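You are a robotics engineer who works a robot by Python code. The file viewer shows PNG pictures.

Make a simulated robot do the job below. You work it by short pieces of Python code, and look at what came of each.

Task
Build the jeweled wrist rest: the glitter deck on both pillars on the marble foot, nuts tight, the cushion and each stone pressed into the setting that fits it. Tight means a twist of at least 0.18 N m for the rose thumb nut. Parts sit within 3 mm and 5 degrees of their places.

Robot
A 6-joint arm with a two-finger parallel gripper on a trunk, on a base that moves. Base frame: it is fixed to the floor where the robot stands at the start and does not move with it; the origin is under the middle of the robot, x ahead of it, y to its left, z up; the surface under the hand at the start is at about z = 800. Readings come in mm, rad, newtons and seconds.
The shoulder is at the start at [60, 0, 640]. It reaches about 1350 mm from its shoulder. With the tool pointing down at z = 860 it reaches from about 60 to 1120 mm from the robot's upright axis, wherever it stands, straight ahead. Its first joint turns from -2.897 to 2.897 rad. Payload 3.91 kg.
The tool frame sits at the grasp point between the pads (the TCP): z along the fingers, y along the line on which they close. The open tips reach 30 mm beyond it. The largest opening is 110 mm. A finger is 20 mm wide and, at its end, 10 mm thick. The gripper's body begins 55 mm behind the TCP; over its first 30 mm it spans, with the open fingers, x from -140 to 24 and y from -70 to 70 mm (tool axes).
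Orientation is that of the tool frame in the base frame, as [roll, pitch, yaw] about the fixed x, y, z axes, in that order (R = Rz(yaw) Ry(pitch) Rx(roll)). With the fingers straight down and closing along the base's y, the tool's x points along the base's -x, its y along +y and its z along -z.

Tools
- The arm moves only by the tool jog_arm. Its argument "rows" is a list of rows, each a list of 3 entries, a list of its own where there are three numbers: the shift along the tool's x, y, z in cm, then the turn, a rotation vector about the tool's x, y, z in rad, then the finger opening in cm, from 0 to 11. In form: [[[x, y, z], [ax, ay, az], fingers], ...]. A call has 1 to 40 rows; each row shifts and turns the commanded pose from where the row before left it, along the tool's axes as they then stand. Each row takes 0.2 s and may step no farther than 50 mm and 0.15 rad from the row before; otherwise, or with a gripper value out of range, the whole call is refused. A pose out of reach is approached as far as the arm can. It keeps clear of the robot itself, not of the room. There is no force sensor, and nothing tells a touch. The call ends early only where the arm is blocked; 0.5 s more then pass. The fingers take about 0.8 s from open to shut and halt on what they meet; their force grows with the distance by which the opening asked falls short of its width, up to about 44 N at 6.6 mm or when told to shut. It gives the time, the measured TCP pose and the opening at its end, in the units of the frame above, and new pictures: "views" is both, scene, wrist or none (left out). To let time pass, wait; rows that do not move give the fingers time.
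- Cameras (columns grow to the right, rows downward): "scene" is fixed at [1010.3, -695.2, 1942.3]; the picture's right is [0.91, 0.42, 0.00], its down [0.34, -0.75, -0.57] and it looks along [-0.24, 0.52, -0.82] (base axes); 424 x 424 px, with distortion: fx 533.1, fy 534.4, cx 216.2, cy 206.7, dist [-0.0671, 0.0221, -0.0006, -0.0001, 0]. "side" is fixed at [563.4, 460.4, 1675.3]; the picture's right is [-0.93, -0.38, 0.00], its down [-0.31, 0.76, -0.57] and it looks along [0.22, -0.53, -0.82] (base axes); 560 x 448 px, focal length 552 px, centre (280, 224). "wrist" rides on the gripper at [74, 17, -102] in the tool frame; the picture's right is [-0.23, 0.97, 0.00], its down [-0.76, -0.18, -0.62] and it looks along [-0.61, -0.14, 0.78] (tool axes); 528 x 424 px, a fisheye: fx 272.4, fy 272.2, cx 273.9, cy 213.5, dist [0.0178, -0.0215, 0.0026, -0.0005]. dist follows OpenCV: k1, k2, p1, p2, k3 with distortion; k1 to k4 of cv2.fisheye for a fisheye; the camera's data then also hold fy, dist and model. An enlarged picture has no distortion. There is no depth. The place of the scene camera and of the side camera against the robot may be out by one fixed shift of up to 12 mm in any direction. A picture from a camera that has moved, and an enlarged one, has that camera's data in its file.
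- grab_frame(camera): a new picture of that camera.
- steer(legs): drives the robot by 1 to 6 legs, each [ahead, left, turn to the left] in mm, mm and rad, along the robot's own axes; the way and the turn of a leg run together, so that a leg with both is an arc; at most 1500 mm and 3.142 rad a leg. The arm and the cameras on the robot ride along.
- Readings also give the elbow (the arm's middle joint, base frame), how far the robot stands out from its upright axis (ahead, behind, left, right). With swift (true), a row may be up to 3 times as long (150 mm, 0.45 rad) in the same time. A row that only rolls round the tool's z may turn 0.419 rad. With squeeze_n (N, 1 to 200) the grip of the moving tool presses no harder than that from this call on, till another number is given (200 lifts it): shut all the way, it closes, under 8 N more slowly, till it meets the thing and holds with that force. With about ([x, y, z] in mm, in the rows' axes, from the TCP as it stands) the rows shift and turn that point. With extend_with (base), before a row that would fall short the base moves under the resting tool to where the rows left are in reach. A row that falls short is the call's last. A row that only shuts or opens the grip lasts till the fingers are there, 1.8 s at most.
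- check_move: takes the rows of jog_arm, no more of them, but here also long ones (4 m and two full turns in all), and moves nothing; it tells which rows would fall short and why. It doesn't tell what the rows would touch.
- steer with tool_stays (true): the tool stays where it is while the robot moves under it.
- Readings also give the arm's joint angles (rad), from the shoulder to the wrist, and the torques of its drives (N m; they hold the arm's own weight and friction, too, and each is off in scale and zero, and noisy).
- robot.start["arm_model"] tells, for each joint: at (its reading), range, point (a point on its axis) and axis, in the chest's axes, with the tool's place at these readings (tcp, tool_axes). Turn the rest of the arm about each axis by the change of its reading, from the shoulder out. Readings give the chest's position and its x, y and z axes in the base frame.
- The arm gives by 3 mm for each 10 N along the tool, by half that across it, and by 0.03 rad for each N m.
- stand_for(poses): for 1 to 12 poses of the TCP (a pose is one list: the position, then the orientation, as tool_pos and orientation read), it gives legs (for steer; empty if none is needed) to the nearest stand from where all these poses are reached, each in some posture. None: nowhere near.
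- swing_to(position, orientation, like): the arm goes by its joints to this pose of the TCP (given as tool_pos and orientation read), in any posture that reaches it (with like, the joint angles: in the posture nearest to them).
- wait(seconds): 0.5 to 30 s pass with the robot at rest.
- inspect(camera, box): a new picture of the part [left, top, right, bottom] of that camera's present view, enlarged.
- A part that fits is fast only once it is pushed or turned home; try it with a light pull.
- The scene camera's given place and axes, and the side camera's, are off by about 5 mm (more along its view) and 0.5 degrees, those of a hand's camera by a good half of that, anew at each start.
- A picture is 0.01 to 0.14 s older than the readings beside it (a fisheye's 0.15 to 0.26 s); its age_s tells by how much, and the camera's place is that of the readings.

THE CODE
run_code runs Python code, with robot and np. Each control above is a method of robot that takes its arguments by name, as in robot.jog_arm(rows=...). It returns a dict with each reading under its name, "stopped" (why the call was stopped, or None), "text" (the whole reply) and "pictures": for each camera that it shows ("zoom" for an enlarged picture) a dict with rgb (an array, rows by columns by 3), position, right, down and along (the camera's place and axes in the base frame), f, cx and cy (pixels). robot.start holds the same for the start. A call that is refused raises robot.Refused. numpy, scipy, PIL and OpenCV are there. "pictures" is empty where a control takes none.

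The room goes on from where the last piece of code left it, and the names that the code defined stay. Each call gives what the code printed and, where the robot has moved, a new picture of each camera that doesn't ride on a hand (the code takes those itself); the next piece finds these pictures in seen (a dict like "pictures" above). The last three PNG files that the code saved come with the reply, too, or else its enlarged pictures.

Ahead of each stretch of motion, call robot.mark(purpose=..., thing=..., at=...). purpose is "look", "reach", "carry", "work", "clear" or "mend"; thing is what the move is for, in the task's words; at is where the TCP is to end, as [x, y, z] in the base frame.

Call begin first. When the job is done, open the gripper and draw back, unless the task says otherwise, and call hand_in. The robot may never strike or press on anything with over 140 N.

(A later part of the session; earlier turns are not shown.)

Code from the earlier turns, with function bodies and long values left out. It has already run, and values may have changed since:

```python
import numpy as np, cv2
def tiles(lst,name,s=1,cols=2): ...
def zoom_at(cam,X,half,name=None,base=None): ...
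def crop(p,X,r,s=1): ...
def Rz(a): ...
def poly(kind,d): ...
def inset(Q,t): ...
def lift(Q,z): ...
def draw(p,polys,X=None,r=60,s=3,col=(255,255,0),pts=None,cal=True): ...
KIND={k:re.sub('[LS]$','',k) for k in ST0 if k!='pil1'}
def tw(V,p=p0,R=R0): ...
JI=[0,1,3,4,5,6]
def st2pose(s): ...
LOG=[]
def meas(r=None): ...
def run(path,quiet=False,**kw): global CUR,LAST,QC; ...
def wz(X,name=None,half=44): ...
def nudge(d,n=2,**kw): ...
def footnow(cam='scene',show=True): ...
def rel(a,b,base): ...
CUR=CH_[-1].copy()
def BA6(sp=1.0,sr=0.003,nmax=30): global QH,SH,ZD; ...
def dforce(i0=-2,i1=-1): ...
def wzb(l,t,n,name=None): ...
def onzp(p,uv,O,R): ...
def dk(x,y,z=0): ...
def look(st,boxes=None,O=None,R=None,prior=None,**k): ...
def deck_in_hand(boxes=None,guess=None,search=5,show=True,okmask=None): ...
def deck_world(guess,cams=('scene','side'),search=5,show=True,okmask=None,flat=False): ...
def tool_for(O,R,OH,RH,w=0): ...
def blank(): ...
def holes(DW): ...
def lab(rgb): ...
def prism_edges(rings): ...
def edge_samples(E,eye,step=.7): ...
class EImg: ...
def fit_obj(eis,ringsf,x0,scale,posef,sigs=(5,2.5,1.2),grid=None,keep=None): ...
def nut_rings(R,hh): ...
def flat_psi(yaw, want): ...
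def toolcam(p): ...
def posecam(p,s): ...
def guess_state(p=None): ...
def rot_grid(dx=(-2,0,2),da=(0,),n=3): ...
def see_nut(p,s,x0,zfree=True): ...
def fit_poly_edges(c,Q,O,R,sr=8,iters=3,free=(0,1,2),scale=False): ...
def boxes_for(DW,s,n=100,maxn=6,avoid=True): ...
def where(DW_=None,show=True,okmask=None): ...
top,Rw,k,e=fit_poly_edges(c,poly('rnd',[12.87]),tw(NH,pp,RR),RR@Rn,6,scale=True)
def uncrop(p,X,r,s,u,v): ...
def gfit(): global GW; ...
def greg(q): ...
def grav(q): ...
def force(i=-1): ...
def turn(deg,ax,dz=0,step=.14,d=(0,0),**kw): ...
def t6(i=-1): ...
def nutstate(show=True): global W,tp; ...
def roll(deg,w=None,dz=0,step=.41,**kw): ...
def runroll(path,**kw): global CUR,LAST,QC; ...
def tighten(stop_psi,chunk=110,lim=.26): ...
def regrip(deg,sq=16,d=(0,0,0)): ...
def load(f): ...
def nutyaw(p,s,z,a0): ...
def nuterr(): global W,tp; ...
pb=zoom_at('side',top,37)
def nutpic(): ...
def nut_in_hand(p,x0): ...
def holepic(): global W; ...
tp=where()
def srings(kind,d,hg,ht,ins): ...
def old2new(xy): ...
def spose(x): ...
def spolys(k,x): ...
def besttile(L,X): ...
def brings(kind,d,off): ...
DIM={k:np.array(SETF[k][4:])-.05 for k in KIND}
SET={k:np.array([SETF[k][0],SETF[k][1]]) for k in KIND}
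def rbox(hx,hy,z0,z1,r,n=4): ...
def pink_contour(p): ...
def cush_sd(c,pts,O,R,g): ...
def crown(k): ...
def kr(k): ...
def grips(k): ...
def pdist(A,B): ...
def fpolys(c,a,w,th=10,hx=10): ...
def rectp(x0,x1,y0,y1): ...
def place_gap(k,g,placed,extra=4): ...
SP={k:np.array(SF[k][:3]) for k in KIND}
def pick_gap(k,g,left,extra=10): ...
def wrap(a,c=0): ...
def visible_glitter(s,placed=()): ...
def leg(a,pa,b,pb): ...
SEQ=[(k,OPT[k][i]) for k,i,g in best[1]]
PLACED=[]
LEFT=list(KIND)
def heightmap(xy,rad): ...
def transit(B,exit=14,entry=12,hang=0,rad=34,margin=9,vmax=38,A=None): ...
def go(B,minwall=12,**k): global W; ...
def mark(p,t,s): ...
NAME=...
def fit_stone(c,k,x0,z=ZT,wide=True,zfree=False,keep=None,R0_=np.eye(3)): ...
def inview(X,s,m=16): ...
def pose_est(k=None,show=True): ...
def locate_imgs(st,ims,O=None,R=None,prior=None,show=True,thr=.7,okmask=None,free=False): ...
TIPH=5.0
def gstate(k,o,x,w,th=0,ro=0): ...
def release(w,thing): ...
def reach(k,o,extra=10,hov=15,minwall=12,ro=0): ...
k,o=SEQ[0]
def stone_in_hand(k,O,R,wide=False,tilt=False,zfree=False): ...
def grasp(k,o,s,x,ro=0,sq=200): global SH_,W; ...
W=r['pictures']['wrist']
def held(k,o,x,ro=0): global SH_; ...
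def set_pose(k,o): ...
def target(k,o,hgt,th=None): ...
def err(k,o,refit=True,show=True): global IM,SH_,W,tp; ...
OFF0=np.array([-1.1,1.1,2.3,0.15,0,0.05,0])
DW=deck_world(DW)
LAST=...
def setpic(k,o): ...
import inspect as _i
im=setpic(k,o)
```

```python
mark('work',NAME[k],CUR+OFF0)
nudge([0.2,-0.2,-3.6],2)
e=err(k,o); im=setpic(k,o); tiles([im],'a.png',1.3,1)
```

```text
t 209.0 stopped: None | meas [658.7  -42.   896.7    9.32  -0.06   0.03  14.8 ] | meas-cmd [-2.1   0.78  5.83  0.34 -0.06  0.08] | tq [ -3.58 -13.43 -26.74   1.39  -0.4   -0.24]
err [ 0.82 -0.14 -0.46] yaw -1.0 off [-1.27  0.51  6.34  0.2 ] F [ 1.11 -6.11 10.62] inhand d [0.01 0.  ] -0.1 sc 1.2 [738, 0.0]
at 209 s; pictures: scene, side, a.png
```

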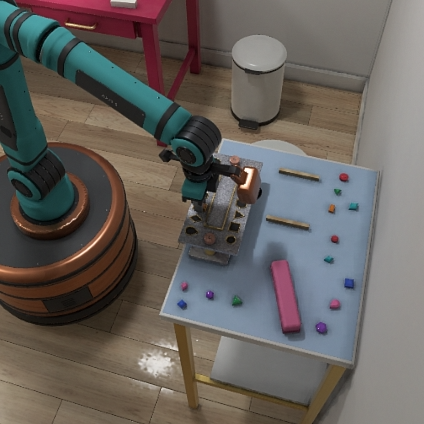

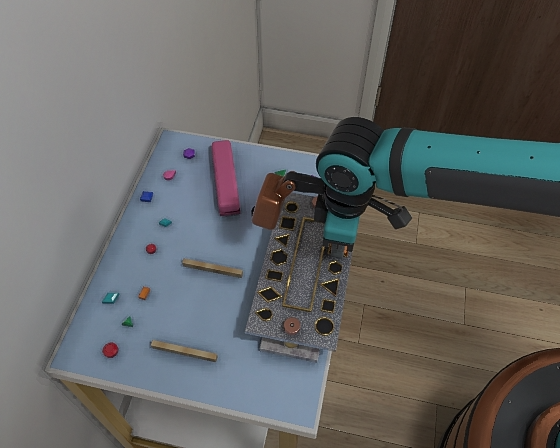

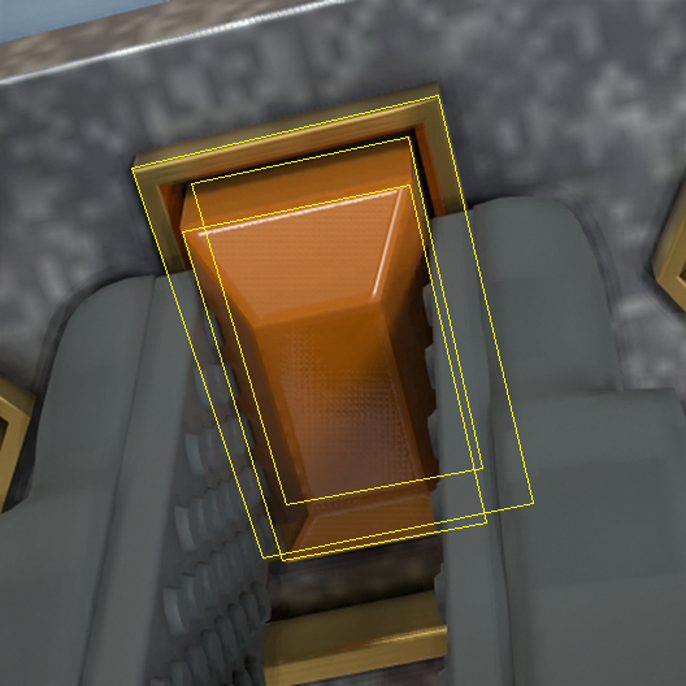

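```python
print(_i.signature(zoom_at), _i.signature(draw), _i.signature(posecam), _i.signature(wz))
Os,Rs=set_pose(k,o); print(Os)
a=zoom_at('side',Os+[0,0,6],35); b=zoom_at('scene',Os+[0,0,6],37)
print(type(a))
tiles([a,b],'a.png',1.3,2)
r=stone_in_hand(k,*SH_,zfree=True); print(r[:2] if isinstance(r,tuple) else r)
```

```text
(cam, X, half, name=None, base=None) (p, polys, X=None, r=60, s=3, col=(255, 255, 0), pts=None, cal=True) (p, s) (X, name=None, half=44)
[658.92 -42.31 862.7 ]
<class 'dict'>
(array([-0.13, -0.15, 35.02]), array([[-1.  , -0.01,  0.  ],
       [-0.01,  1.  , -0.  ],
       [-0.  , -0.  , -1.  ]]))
at 209 s; pictures: a.png
```

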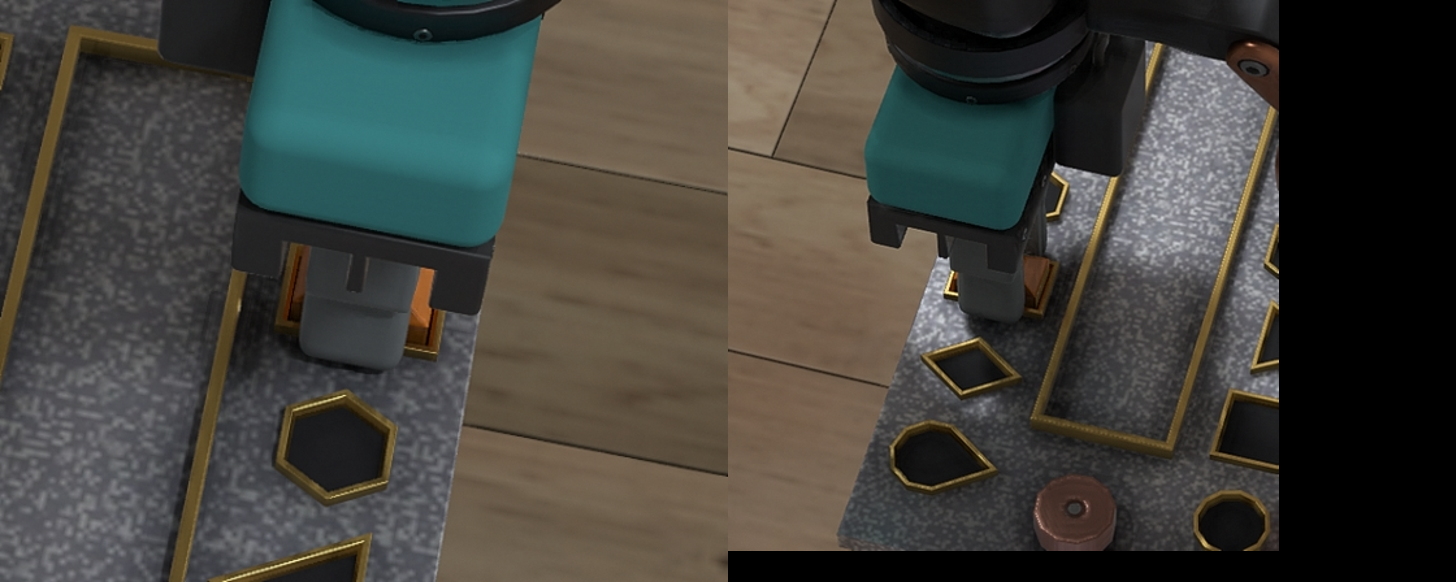

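```python
print(kr(k))
Ost=tw(tp,SH_[0]) if False else None
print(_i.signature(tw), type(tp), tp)
def stone_world():
    O_,R_=tp; return O_+R_@SH_[0], R_@SH_[1]
Ow,Rw=stone_world(); print(Ow, Os)
rings=kr(k)
pl=[Ow+np.array(r)@Rw.T for r in rings]
pb=poly(KIND[k],DIM[k]); print(pb)
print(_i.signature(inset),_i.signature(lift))
ia=crop(a,Os+[0,0,5],45,8) if False else None
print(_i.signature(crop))
```

```text
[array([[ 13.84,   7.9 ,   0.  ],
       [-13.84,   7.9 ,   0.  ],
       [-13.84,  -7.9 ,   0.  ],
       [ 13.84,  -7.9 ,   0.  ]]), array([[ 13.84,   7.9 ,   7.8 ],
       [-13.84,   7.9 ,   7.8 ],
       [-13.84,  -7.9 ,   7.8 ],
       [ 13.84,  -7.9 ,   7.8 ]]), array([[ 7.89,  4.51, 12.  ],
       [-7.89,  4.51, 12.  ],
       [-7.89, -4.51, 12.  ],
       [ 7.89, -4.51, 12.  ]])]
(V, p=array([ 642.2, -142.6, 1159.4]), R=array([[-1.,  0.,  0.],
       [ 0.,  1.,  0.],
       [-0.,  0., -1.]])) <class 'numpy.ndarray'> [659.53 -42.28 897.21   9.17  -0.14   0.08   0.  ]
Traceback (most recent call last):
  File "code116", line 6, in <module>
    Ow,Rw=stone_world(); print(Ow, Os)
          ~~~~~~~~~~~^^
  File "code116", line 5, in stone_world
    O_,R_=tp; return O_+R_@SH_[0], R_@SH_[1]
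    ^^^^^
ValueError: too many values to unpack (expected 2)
at 209 s; pictures: none, as the robot has not moved
```

```python
def stone_world():
    O_,R_=st2pose(tp); return O_+R_@SH_[0], R_@SH_[1]
Ow,Rw=stone_world(); print(Ow, Os)
pl=[Ow+np.array(r)@Rw.T for r in kr(k)]
bz=np.array([[13.84+2.5,7.9+2.5,3],[-16.34,10.4,3],[-16.34,-10.4,3],[16.34,-10.4,3]])@Rs.T+Os
ia=draw(a,pl+[bz],X=Os+[0,0,5],r=65,s=6); ib=draw(b,pl+[bz],X=Os+[0,0,5],r=50,s=7.8)
ia0=draw(a,[],X=Os+[0,0,5],r=65,s=6); ib0=draw(b,[],X=Os+[0,0,5],r=50,s=7.8)
tiles([ia,ib,ia0,ib0],'a.png',0.85,2)
```

```text
[659.75 -42.44 862.24] [658.92 -42.31 862.7 ]
at 209 s; pictures: a.png
```

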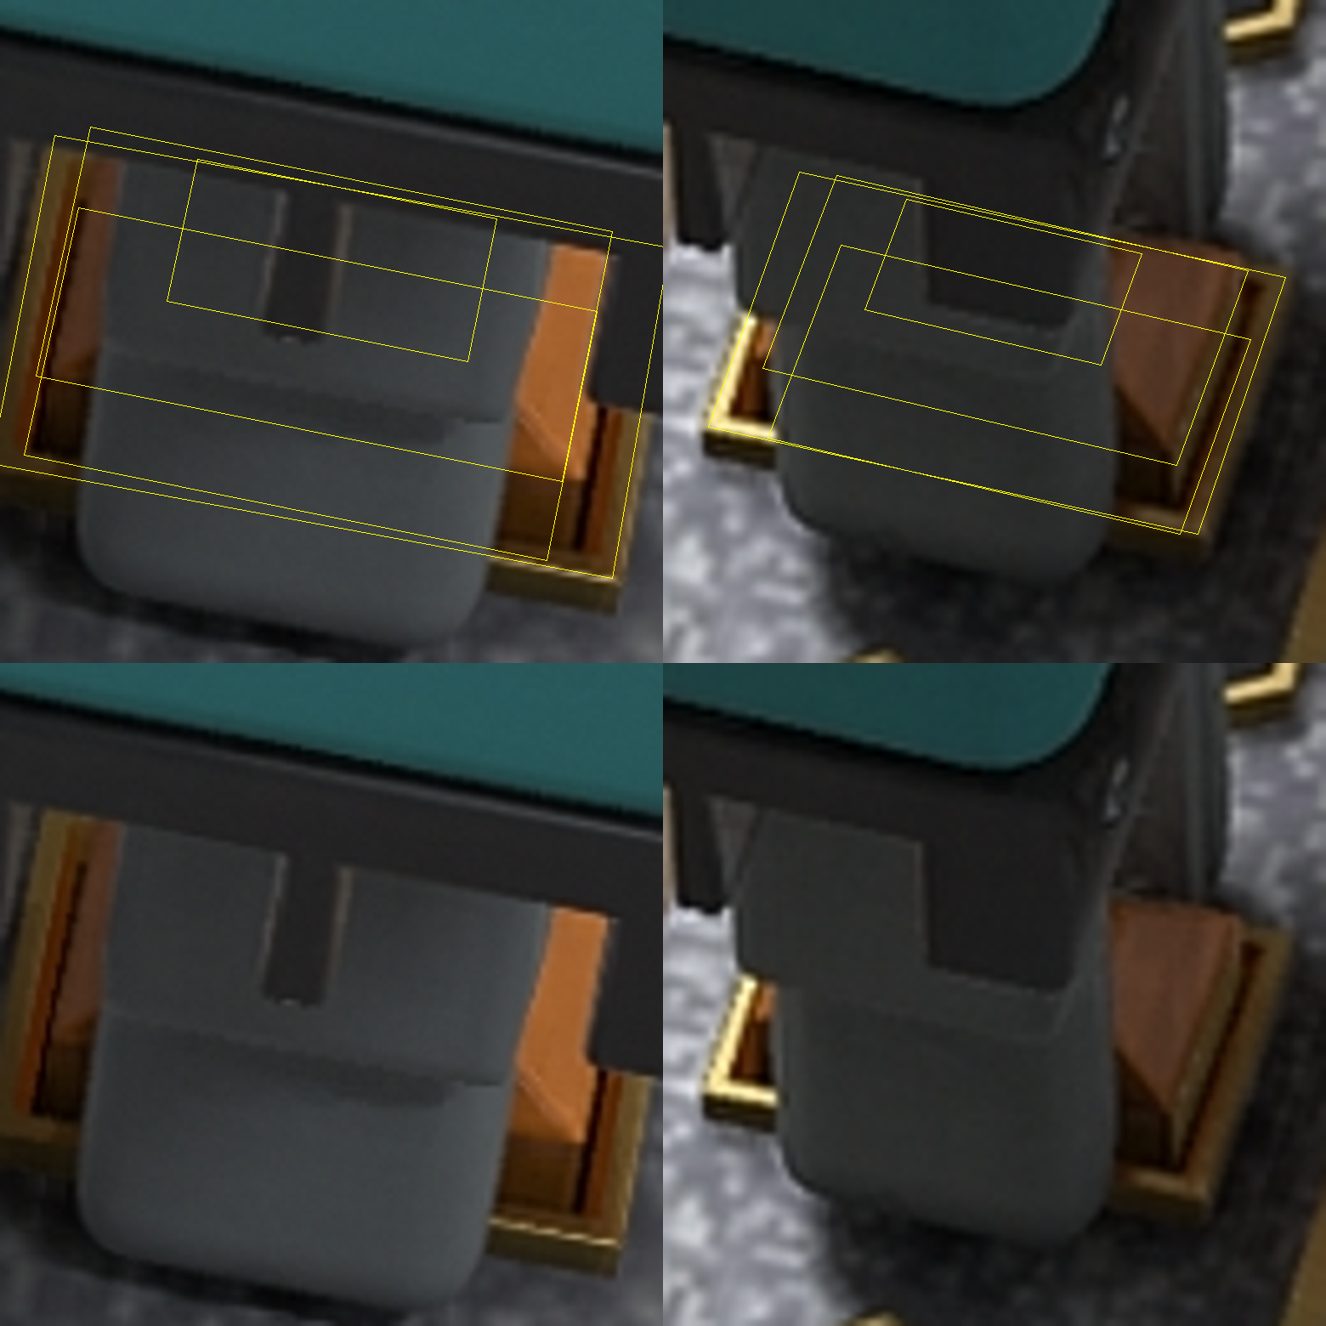

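```python
nudge([-0.2,-0.5,5.8],2)
e=err(k,o); im=setpic(k,o); tiles([im],'a.png',1.3,1)
```

```text
t 209.7 stopped: None | meas [658.9  -42.   896.8    9.32   0.06  -0.03  14.8 ] | meas-cmd [-1.7   1.28  0.13  0.34  0.06  0.02] | tq [ -1.82 -18.15 -36.68   0.9   -1.61  -0.25]
err [ 0.82 -0.14 -0.46] yaw -1.1 off [-0.94  0.99  0.54  0.21] F [-6.6  -2.68 -1.92] inhand d [-0.01  0.01] -0.0 sc 1.3 [738, 0.0]
at 210 s; pictures: scene, side, a.png
```

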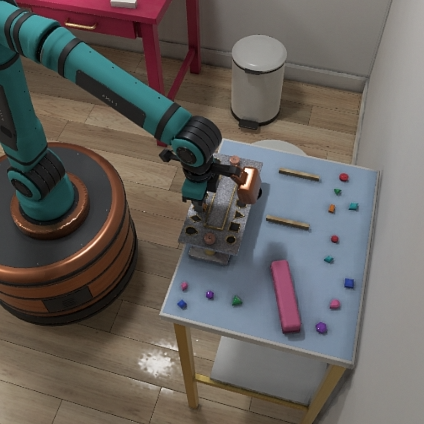

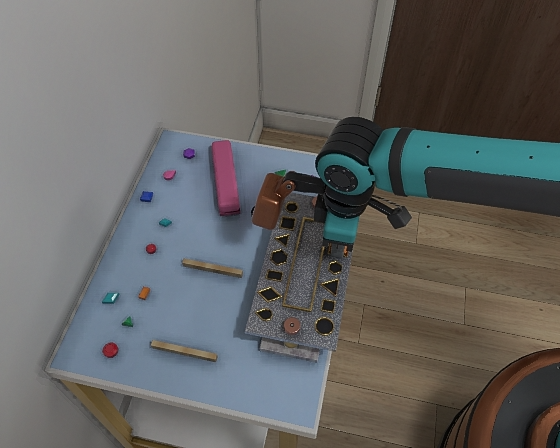

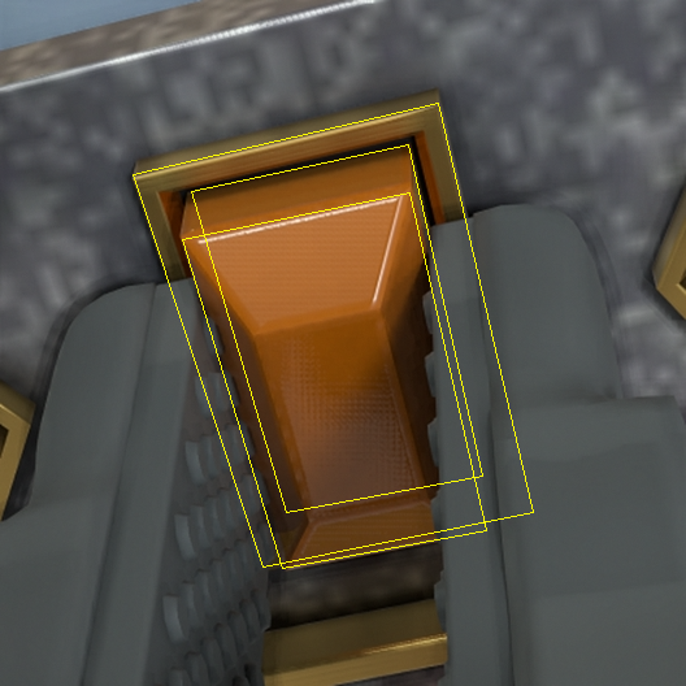

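```python
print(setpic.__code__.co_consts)
print(SET, DIM)
O_,R_=DW
ims=[]
for kk in ['hexS','rhoS','triL','dropL']:
    c=O_+R_@np.r_[SET[kk][:2],0]
    p=posecam(wz(c),tp)
    pg=poly(KIND[kk],DIM[kk])
    yaw=SET[kk][2] if len(SET[kk])>2 else 0
    def P(d,z): return O_+(np.c_[inset(pg,-d)@Rz(yaw)[:2,:2].T+SET[kk][:2],np.full(len(pg),z)])@R_.T
    ims.append(draw(p,[P(2.5,3),P(2.5,0),P(0.5,0)],X=c,r=200,s=1.6))
tiles(ims,'a.png',1,2)
```

```text
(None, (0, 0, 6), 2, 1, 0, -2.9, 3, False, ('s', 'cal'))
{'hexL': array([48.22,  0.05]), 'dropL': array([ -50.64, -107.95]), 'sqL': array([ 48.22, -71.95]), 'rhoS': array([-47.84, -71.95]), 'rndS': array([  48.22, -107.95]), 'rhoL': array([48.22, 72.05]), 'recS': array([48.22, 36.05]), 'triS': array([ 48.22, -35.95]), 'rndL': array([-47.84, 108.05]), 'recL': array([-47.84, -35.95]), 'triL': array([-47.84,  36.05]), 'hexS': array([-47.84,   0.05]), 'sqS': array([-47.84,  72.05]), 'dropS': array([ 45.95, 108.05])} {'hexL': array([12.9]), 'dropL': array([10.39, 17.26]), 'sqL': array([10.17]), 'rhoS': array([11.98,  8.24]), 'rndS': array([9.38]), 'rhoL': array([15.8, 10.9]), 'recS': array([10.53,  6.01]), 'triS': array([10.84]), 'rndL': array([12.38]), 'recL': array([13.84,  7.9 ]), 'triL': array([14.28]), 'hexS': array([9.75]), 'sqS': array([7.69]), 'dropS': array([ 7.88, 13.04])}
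at 210 s; pictures: a.png
```

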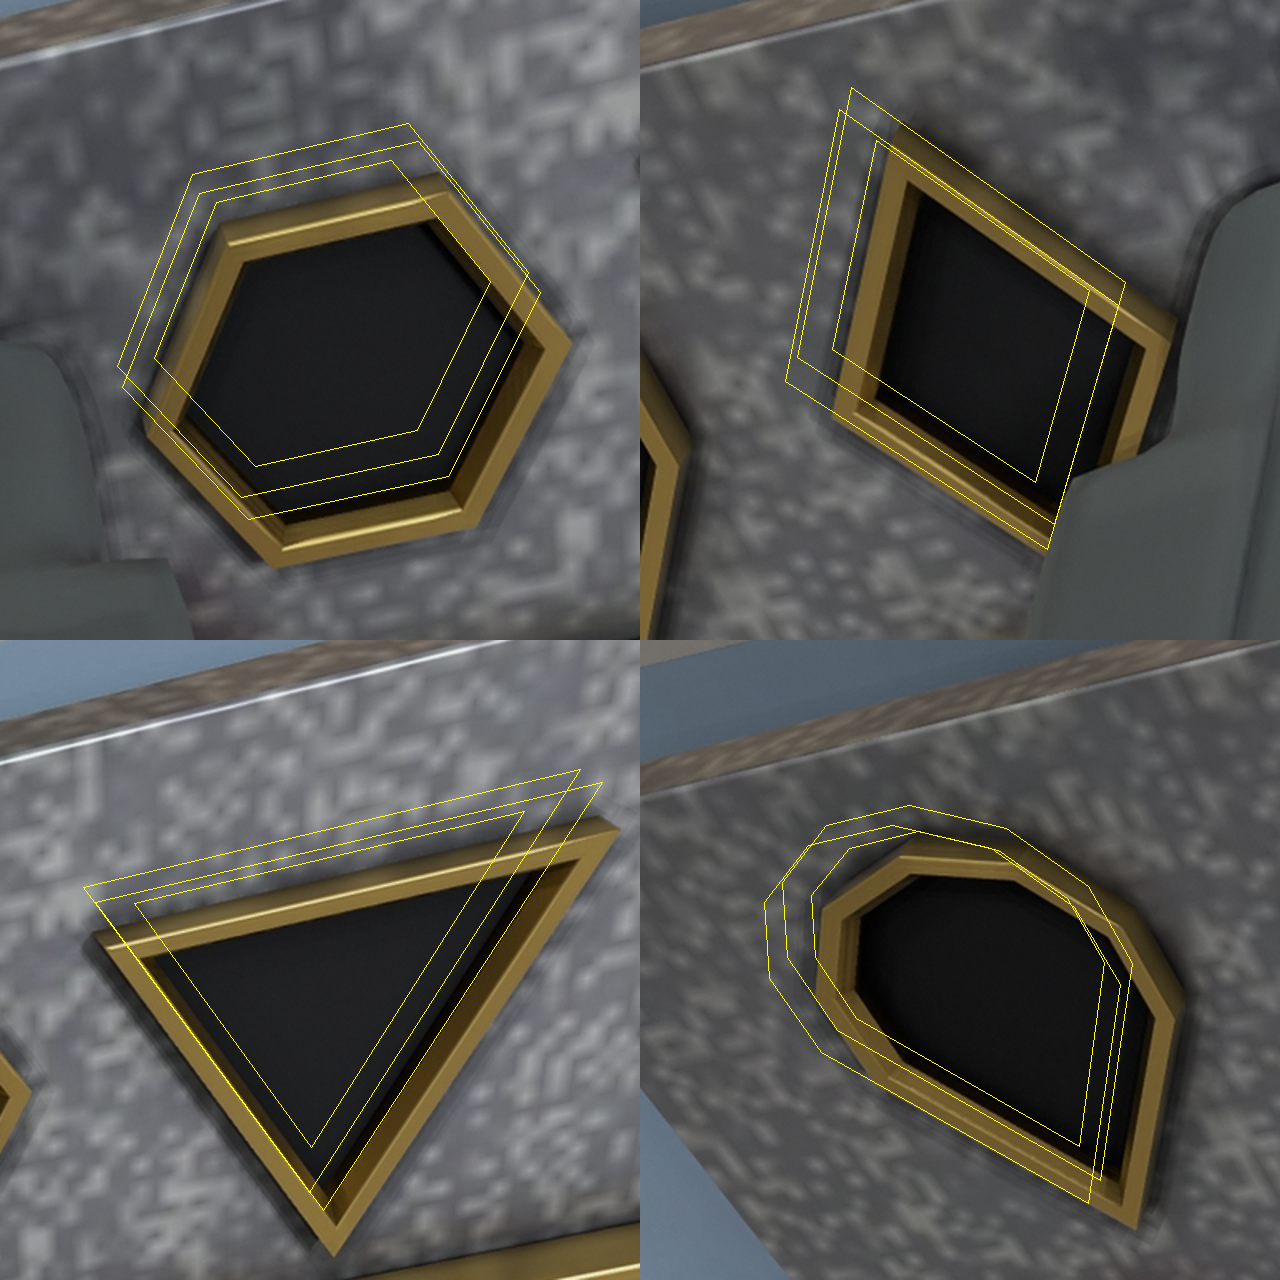

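```python
ims=[]
for kk in ['hexS','rhoS','triL','dropL']:
    c=O_+R_@np.r_[SET[kk][:2],0]
    p=posecam(wz(c),tp)
    pg=poly(KIND[kk],DIM[kk])
    def P(d,z): return O_+(np.c_[inset(pg,-d)+SET[kk][:2],np.full(len(pg),z)])@R_.T
    ims.append(draw(p,[P(2.9,3),P(2.9,0),P(0.5,0)],X=c,r=200,s=1.6,cal=False))
tiles(ims,'a.png',1,2)
```

```text
at 210 s; pictures: a.png
```

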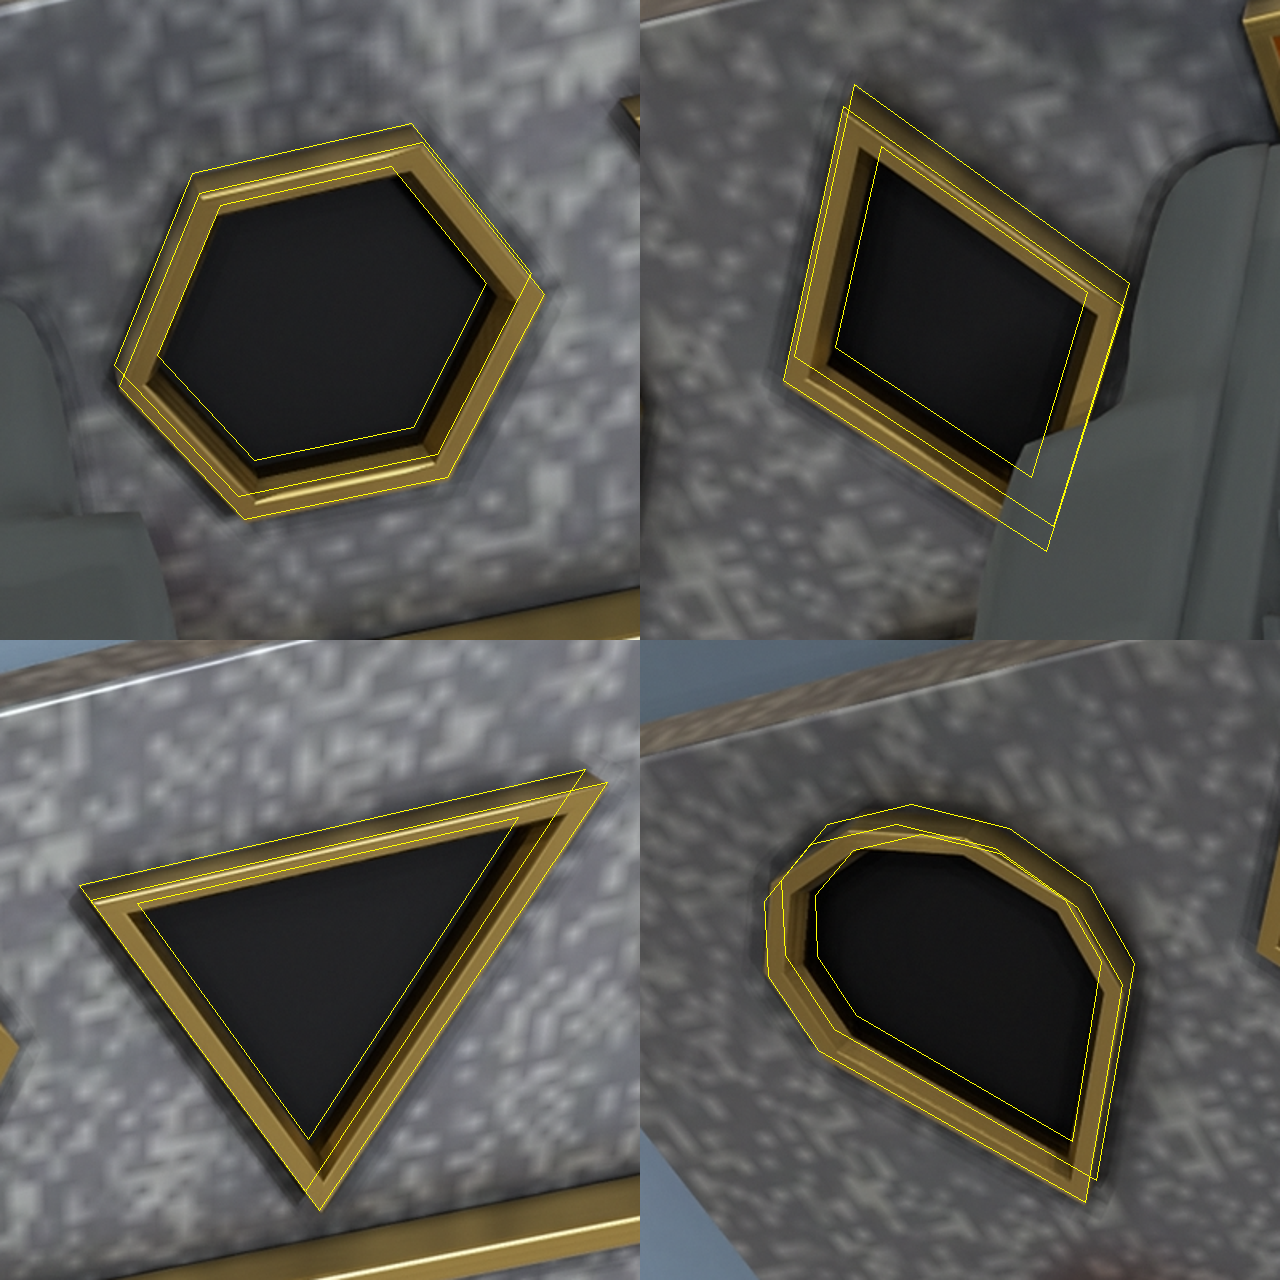

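```python
print(LOG[-1].keys() if isinstance(LOG[-1],dict) else [type(x) for x in LOG[-1]], LOG[-1] if not isinstance(LOG[-1],dict) else '')
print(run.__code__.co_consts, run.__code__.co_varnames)
print(PLACED, LEFT, TIPH)
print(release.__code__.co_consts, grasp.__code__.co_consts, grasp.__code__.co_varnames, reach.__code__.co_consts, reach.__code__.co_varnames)
import dis
dis.dis(grasp)
```

```text
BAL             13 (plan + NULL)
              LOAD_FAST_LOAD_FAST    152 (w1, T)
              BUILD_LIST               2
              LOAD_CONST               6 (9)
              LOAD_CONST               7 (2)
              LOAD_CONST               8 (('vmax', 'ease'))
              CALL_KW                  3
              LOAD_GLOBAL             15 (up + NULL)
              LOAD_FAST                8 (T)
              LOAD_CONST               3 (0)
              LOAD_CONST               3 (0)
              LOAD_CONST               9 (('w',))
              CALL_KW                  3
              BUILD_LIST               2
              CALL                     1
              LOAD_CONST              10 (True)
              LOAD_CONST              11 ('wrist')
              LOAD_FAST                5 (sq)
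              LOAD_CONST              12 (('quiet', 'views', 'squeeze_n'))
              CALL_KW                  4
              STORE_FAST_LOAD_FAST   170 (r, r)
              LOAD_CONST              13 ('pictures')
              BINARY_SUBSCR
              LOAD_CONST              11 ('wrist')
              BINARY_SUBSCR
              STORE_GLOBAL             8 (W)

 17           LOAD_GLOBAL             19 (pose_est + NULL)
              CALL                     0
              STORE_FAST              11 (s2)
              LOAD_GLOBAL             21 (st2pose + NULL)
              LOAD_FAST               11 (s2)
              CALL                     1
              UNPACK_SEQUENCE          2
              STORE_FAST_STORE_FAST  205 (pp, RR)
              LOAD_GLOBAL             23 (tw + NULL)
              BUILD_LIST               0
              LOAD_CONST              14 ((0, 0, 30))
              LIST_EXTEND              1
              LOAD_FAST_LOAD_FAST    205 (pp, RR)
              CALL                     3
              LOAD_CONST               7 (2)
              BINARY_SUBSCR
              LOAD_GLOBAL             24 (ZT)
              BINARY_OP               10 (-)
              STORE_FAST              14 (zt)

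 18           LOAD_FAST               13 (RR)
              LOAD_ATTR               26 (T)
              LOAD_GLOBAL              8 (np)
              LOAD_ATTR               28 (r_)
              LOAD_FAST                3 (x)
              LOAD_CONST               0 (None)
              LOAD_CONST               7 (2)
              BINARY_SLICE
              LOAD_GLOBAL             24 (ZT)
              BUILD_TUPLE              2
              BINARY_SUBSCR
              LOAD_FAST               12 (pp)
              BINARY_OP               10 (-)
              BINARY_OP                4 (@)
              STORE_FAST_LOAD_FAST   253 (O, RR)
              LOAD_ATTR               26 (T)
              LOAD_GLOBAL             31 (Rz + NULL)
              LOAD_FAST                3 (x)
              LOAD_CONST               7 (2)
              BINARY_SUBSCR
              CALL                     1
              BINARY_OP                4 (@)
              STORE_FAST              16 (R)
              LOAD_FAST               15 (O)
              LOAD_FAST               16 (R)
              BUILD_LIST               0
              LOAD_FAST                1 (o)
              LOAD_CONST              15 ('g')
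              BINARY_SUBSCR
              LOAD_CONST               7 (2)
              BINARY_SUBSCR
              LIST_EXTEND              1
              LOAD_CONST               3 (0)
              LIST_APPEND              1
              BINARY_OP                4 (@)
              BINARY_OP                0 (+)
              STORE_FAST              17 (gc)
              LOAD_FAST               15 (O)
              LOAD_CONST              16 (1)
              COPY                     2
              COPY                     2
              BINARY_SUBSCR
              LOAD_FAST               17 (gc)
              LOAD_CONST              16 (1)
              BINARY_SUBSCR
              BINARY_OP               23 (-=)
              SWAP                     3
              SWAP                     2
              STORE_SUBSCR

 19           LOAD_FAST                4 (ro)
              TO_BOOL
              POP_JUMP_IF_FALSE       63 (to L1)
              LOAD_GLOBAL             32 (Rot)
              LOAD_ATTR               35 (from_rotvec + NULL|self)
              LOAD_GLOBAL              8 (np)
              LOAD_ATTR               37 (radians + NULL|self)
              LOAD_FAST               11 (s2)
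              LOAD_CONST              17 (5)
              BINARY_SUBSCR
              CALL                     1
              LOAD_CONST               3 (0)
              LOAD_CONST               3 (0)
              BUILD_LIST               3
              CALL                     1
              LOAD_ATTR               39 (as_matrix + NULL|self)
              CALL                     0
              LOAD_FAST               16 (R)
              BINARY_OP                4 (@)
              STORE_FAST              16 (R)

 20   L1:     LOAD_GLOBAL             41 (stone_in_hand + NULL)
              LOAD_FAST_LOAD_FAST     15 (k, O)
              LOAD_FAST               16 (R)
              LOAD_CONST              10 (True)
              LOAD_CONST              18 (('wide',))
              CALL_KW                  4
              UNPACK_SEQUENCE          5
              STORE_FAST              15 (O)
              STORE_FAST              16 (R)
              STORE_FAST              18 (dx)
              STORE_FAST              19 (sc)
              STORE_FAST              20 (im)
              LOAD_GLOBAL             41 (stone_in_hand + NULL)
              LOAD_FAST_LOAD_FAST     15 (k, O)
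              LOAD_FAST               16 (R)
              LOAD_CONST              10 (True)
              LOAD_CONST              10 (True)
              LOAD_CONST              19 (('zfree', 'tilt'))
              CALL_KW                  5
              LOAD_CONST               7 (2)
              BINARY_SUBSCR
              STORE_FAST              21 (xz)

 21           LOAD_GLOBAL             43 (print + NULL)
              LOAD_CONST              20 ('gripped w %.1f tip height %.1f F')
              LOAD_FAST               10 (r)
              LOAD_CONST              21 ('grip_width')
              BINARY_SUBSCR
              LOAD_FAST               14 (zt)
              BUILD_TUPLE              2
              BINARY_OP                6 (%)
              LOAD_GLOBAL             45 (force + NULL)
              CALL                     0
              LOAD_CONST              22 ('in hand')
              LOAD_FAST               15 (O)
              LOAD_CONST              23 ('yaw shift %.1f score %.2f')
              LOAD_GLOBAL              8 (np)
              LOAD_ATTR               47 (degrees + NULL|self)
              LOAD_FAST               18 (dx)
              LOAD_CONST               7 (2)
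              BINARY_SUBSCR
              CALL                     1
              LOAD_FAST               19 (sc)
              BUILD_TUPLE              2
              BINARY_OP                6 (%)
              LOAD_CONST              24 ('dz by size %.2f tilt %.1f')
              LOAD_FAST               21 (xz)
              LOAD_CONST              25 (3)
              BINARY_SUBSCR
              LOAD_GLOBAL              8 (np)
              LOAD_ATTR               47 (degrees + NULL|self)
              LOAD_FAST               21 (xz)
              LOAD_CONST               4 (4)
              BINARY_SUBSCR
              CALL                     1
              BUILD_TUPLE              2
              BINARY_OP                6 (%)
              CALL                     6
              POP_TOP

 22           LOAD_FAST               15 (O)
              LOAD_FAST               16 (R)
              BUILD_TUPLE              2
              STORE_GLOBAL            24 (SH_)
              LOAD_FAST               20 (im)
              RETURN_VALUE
at 210 s; pictures: none, as the robot has not moved
```

```python
print(type(LOG[-1]), len(LOG[-1]), [type(x) for x in LOG[-1]] if not isinstance(LOG[-1],dict) else LOG[-1].keys())
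print(LOG[-1])
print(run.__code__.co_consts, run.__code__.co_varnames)
print(PLACED, LEFT, TIPH)
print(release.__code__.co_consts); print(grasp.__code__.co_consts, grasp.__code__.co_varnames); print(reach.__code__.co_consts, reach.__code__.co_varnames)
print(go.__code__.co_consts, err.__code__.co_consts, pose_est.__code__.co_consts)
print({k_:np.round(v,2) for k_,v in SP.items()})
print([ (kk, round(SP[kk][0]),round(SP[kk][1])) for kk,_ in SEQ])
```

```text
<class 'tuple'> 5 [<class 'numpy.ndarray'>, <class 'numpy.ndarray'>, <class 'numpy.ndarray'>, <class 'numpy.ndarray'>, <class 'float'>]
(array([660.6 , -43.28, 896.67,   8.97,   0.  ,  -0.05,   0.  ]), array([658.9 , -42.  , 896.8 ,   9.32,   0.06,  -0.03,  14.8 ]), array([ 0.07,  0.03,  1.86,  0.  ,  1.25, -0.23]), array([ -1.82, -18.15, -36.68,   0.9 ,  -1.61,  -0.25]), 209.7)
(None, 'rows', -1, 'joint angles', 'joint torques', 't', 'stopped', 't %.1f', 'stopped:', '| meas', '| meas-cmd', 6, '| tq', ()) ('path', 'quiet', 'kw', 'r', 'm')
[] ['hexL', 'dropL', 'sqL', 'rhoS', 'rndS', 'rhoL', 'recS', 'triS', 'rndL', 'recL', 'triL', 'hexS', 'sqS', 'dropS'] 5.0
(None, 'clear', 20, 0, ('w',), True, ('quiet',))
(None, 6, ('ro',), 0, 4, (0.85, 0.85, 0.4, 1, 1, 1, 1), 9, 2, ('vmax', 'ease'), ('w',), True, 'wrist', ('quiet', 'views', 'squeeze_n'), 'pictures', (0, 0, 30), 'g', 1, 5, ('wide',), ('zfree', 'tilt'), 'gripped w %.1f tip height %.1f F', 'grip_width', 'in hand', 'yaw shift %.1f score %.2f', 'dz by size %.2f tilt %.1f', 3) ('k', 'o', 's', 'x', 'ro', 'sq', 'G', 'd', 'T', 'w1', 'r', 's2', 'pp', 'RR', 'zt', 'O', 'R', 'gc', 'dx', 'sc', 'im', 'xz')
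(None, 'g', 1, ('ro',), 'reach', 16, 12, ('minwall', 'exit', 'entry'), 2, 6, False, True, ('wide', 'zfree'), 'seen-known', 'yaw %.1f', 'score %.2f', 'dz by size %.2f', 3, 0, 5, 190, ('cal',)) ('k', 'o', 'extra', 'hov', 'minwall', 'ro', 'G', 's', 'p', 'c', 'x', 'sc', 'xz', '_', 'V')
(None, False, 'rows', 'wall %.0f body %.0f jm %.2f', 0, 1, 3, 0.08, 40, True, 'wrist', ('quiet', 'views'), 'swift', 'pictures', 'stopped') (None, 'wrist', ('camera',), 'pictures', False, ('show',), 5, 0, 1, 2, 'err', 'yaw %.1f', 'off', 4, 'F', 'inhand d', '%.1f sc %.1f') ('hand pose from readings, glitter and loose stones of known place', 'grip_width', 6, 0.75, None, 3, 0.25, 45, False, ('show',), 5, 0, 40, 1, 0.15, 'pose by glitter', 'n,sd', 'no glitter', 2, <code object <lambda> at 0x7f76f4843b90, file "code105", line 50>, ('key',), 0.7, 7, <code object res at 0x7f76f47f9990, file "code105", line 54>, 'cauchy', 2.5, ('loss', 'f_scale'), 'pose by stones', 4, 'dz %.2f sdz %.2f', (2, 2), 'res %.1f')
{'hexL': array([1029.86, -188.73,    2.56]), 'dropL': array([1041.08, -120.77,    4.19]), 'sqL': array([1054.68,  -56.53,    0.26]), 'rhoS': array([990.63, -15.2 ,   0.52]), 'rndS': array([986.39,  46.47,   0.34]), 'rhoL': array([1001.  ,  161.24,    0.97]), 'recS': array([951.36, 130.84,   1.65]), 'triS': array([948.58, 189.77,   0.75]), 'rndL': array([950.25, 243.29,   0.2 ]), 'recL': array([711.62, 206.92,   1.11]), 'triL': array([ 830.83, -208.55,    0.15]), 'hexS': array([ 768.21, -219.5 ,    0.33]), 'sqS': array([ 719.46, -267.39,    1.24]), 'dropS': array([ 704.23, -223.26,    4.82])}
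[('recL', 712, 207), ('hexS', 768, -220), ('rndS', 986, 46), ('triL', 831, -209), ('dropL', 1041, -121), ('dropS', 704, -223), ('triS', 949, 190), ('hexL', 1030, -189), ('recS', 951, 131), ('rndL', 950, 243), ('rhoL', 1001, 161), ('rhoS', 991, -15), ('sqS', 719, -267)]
at 210 s; pictures: none, as the robot has not moved
```

```python
print(np.array(LAST['joint angles']), np.array(LAST['joint torques']), JI)
def settle(t=0.6):
    global LAST,W
    r=robot.wait(seconds=t); LAST=r
    q=np.array(r['joint angles']); tq=np.array(r['joint torques'])
    if len(q)>6: q=q[JI]
    if len(tq)>6: tq=tq[JI]
    LOG.append((CUR.copy(),meas(r),q,tq,r['t']))
    W=robot.grab_frame(camera='wrist')['pictures']['wrist']
if '_go' not in globals(): _go=go
def go(B,minwall=12,**kw):
    r=_go(B,minwall=minwall,**kw); settle(); return r
TIPH=5.4
SEAT={'recL':(e.copy(),tp.copy(),SH_)}
release(o['g'][1]+4,NAME[k])
PLACED.append(k); LEFT.remove(k)
k,o=SEQ[1]
s,x,im=reach(k,o)
tiles([im,W['rgb']],'a.png',1,2)
```

```text
[ 0.07  0.03  0.    1.86  0.    1.25 -0.23] [ -1.82 -18.15  -2.32 -36.68   0.9   -1.61  -0.25] [0, 1, 3, 4, 5, 6]
rows 10 wall 205 body 103 jm 0.70
pose by glitter [-0.1   0.57  1.3   0.37 -0.17  0.11] n,sd [205, 0.03]
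hexS seen-known [ 0.39 -0.3 ] yaw 0.7 score 1.52 dz by size 0.57
at 213 s; pictures: scene, side, a.png
```

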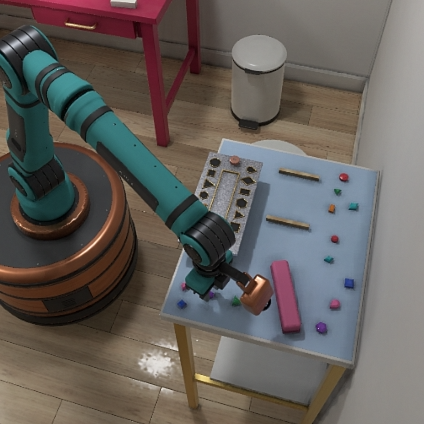

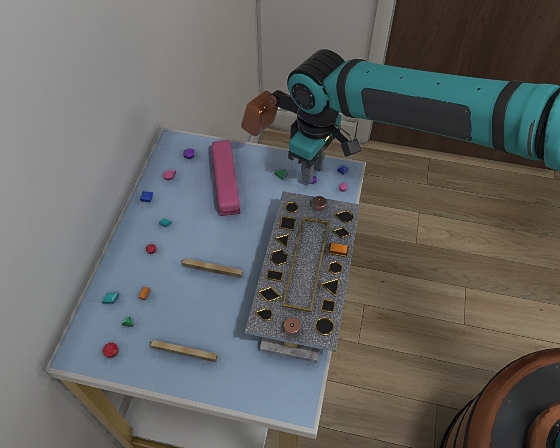

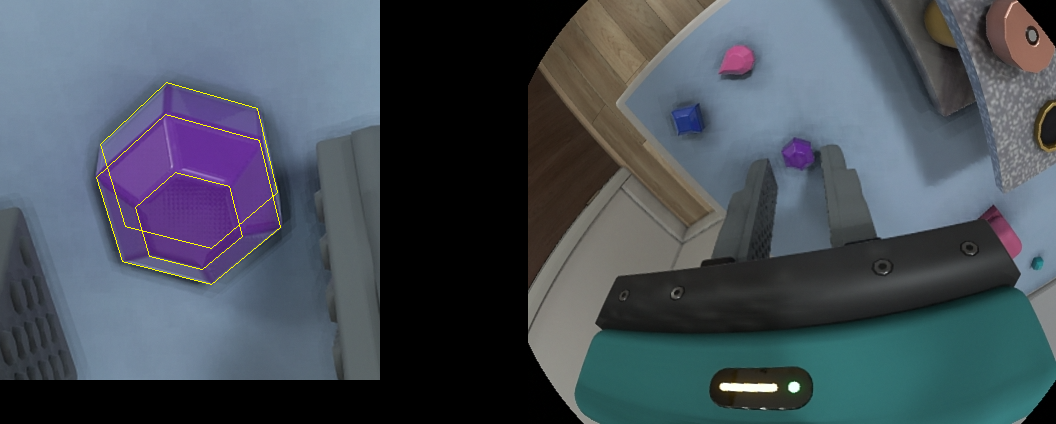

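```python
Os,Rs=set_pose('recL',SEQ[0][1])
a=zoom_at('side',Os+[0,0,6],35)
pl=[Os+np.array(r)@Rs.T for r in kr('recL')]
bz=np.array([[16.74,10.8,3],[-16.74,10.8,3],[-16.74,-10.8,3],[16.74,-10.8,3]])@Rs.T+Os
bz0=bz-[0,0,3]
ia=draw(a,pl[1:]+[bz,bz0],X=Os+[0,0,5],r=70,s=5); ia0=draw(a,[],X=Os+[0,0,5],r=70,s=5)
tiles([ia,ia0],'a.png',1,2)
```

```text
at 213 s; pictures: a.png
```

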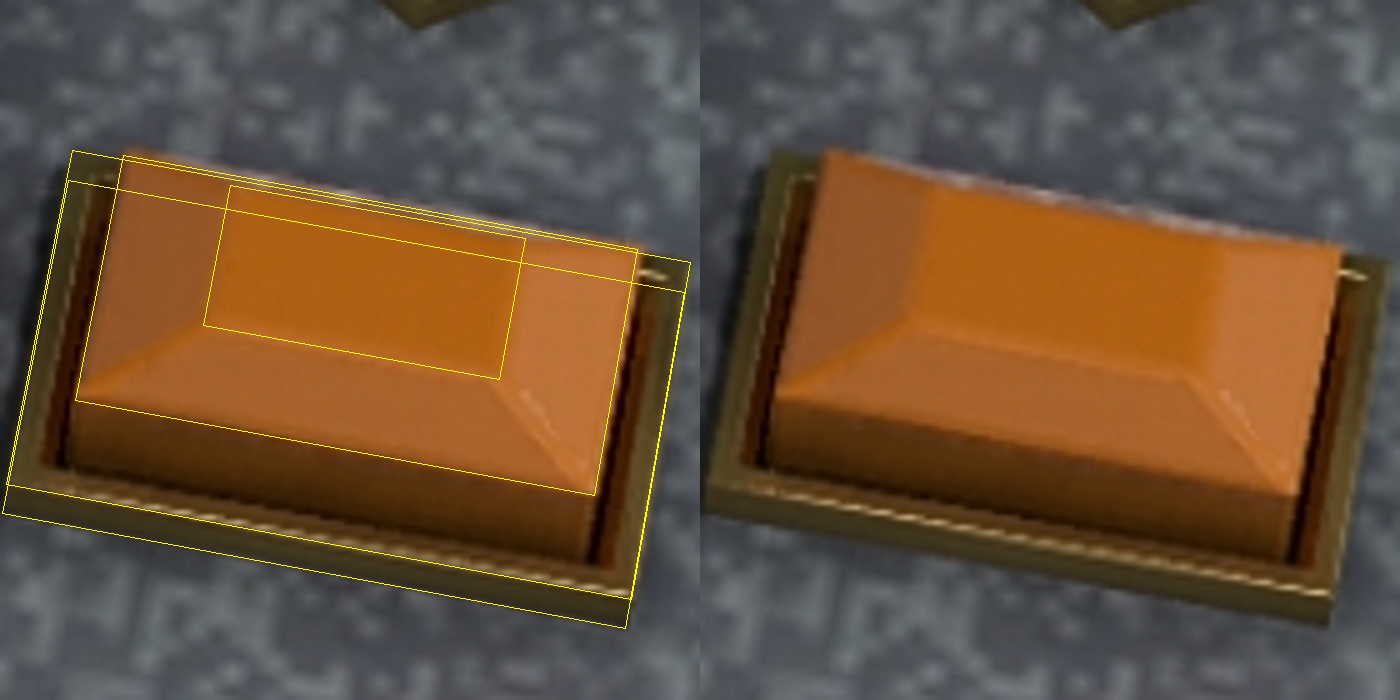

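```python
ZT=799.7; TIPH=4.8
d_=list(fit_stone.__defaults__); d_[0]=ZT; fit_stone.__defaults__=tuple(d_)
def refit_hover(k,s):
    c=posecam(wz(np.r_[SP[k][:2],ZT+6]),s)
    r=fit_stone(c,k,SP[k],z=ZT,wide=True); x=r[0]
    print(k,'seen-known',x[:2]-SP[k][:2],'yaw %.1f'%np.degrees(x[2]-SP[k][2]),'sc %.2f'%r[1])
    return x
x=refit_hover(k,s)
im=grasp(k,o,s,x)
tiles([im,W['rgb']],'a.png',1,2)
```

```text
hexS seen-known [ 0.07 -0.12] yaw 0.7 sc 1.50
pose by stones [('dropS', np.float64(1.1)), ('sqS', np.float64(1.2))] [-1.62  2.05  2.    0.23 -0.02 -0.05] dz 0.17 sdz 0.60 res 0.6
gripped w 16.0 tip height 5.5 F [-1.76  0.43 -0.3 ] in hand [-1.76 -0.16 35.49] yaw shift 1.9 score 1.10 dz by size -0.74 tilt -3.2
at 215 s; pictures: scene, side, a.png
```

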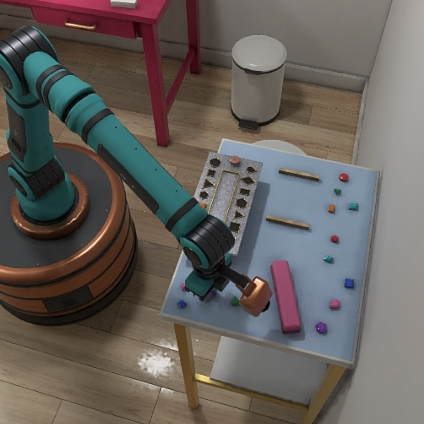

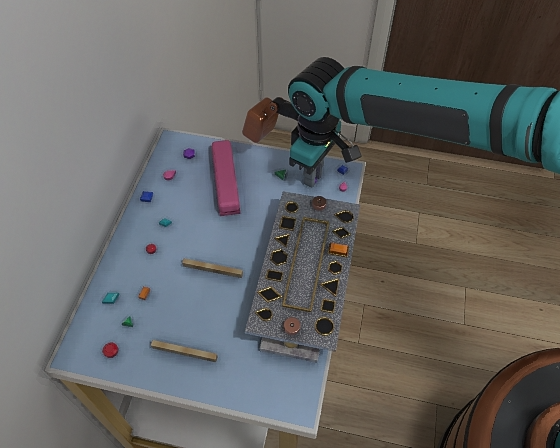

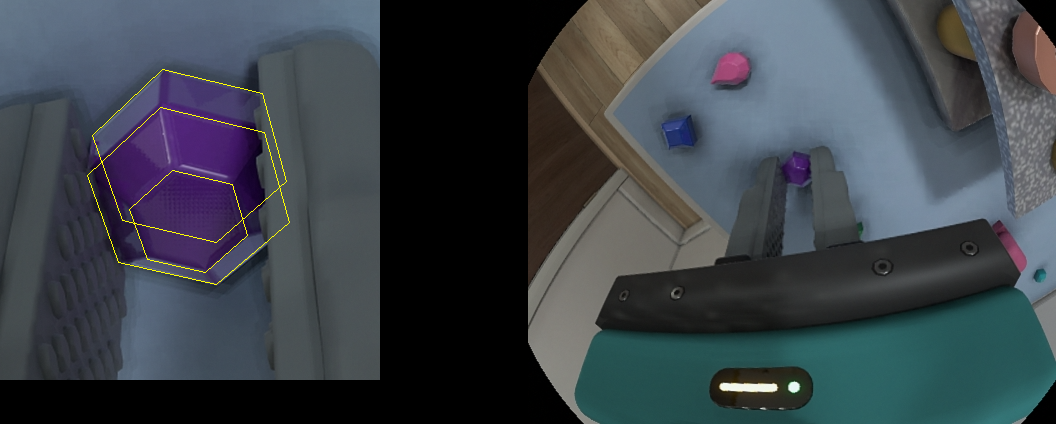

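```python
def ideal_R(o,R):
    # in-hand rotation with the gripped flats square to the pads
    a=np.radians(o['g'][0]); dv=R@np.array([np.cos(a),np.sin(a),0])
    ang=np.arctan2(dv[0],dv[1]); ang=(ang+np.pi/2)%np.pi-np.pi/2
    return Rz(ang)@R, np.degrees(ang)
R2,ang=ideal_R(o,SH_[1]); print('yaw vs pads',ang, ideal_R(o,R2)[1])
SH_=(SH_[0],R2)
HS=0.4
def carry(k,o,hgt=7.5,minwall=12,**kw):
    T=target(k,o,hgt)-OFF0; T[6]=0
    mark('carry',NAME[k],target(k,o,HS))
    go(T,minwall=minwall,hang=6,exit=16,entry=12,**kw)
    return err(k,o)
e=carry(k,o); print('yaw vs pads',ideal_R(o,SH_[1])[1], SH_[0])
tiles([setpic(k,o),W['rgb']],'a.png',1,2)
```

```text
yaw vs pads 2.025668578217268 -1.2722218725854067e-14
rows 11 wall 206 body 96 jm 0.69
err [-0.29  0.95  7.53] yaw 1.4 off [-1.21  1.97  2.34  0.44] F [-2.03  0.11 -0.93] inhand d [-0.07 -0.02] 1.1 sc 1.1 [744, 0.01]
yaw vs pads 1.0844078018558543 [-1.71 -0.21 35.49]
at 218 s; pictures: scene, side, a.png
```

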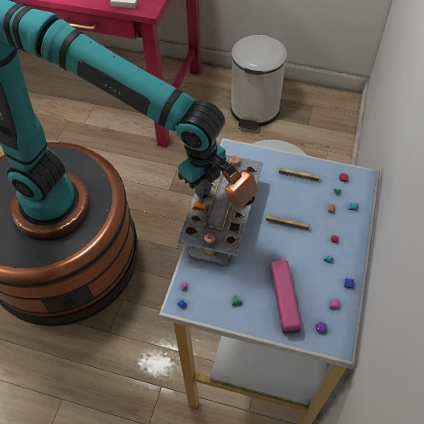

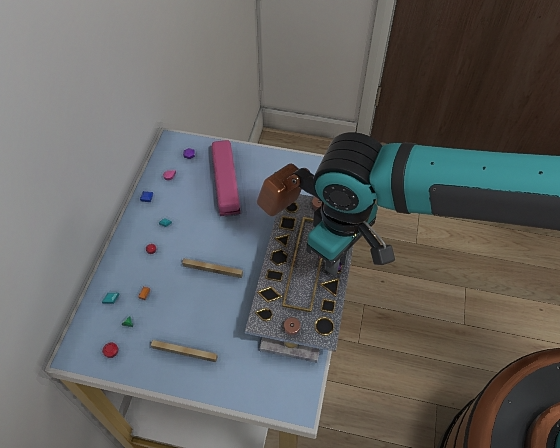

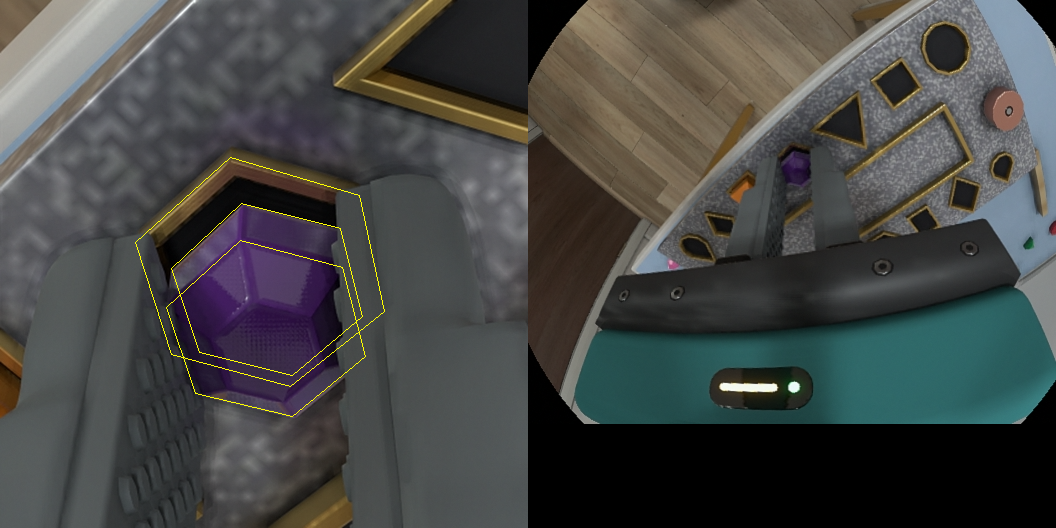

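```python
def offnow(): return tp[:3]-CUR[:3]
def lower(k,o,e,h=4.0,f=0.55,yawf=0.0):
    dv=(offnow()-OFF0[:3])*f
    d=-(e[:3]-dv)+[0,0,h]
    nudge(list(d)+[-e[3]*yawf],2,quiet=True)
    return err(k,o)
e=lower(k,o,e,yawf=0.4)
tiles([setpic(k,o)],'a.png',1,1)
```

```text
err [-0.34  0.25  3.07] yaw 1.2 off [-1.52  1.71  1.39  0.47] F [-1.91  1.04 -0.39] inhand d [0.08 0.02] 0.4 sc 1.0 [697, 0.01]
at 219 s; pictures: scene, side, a.png
```

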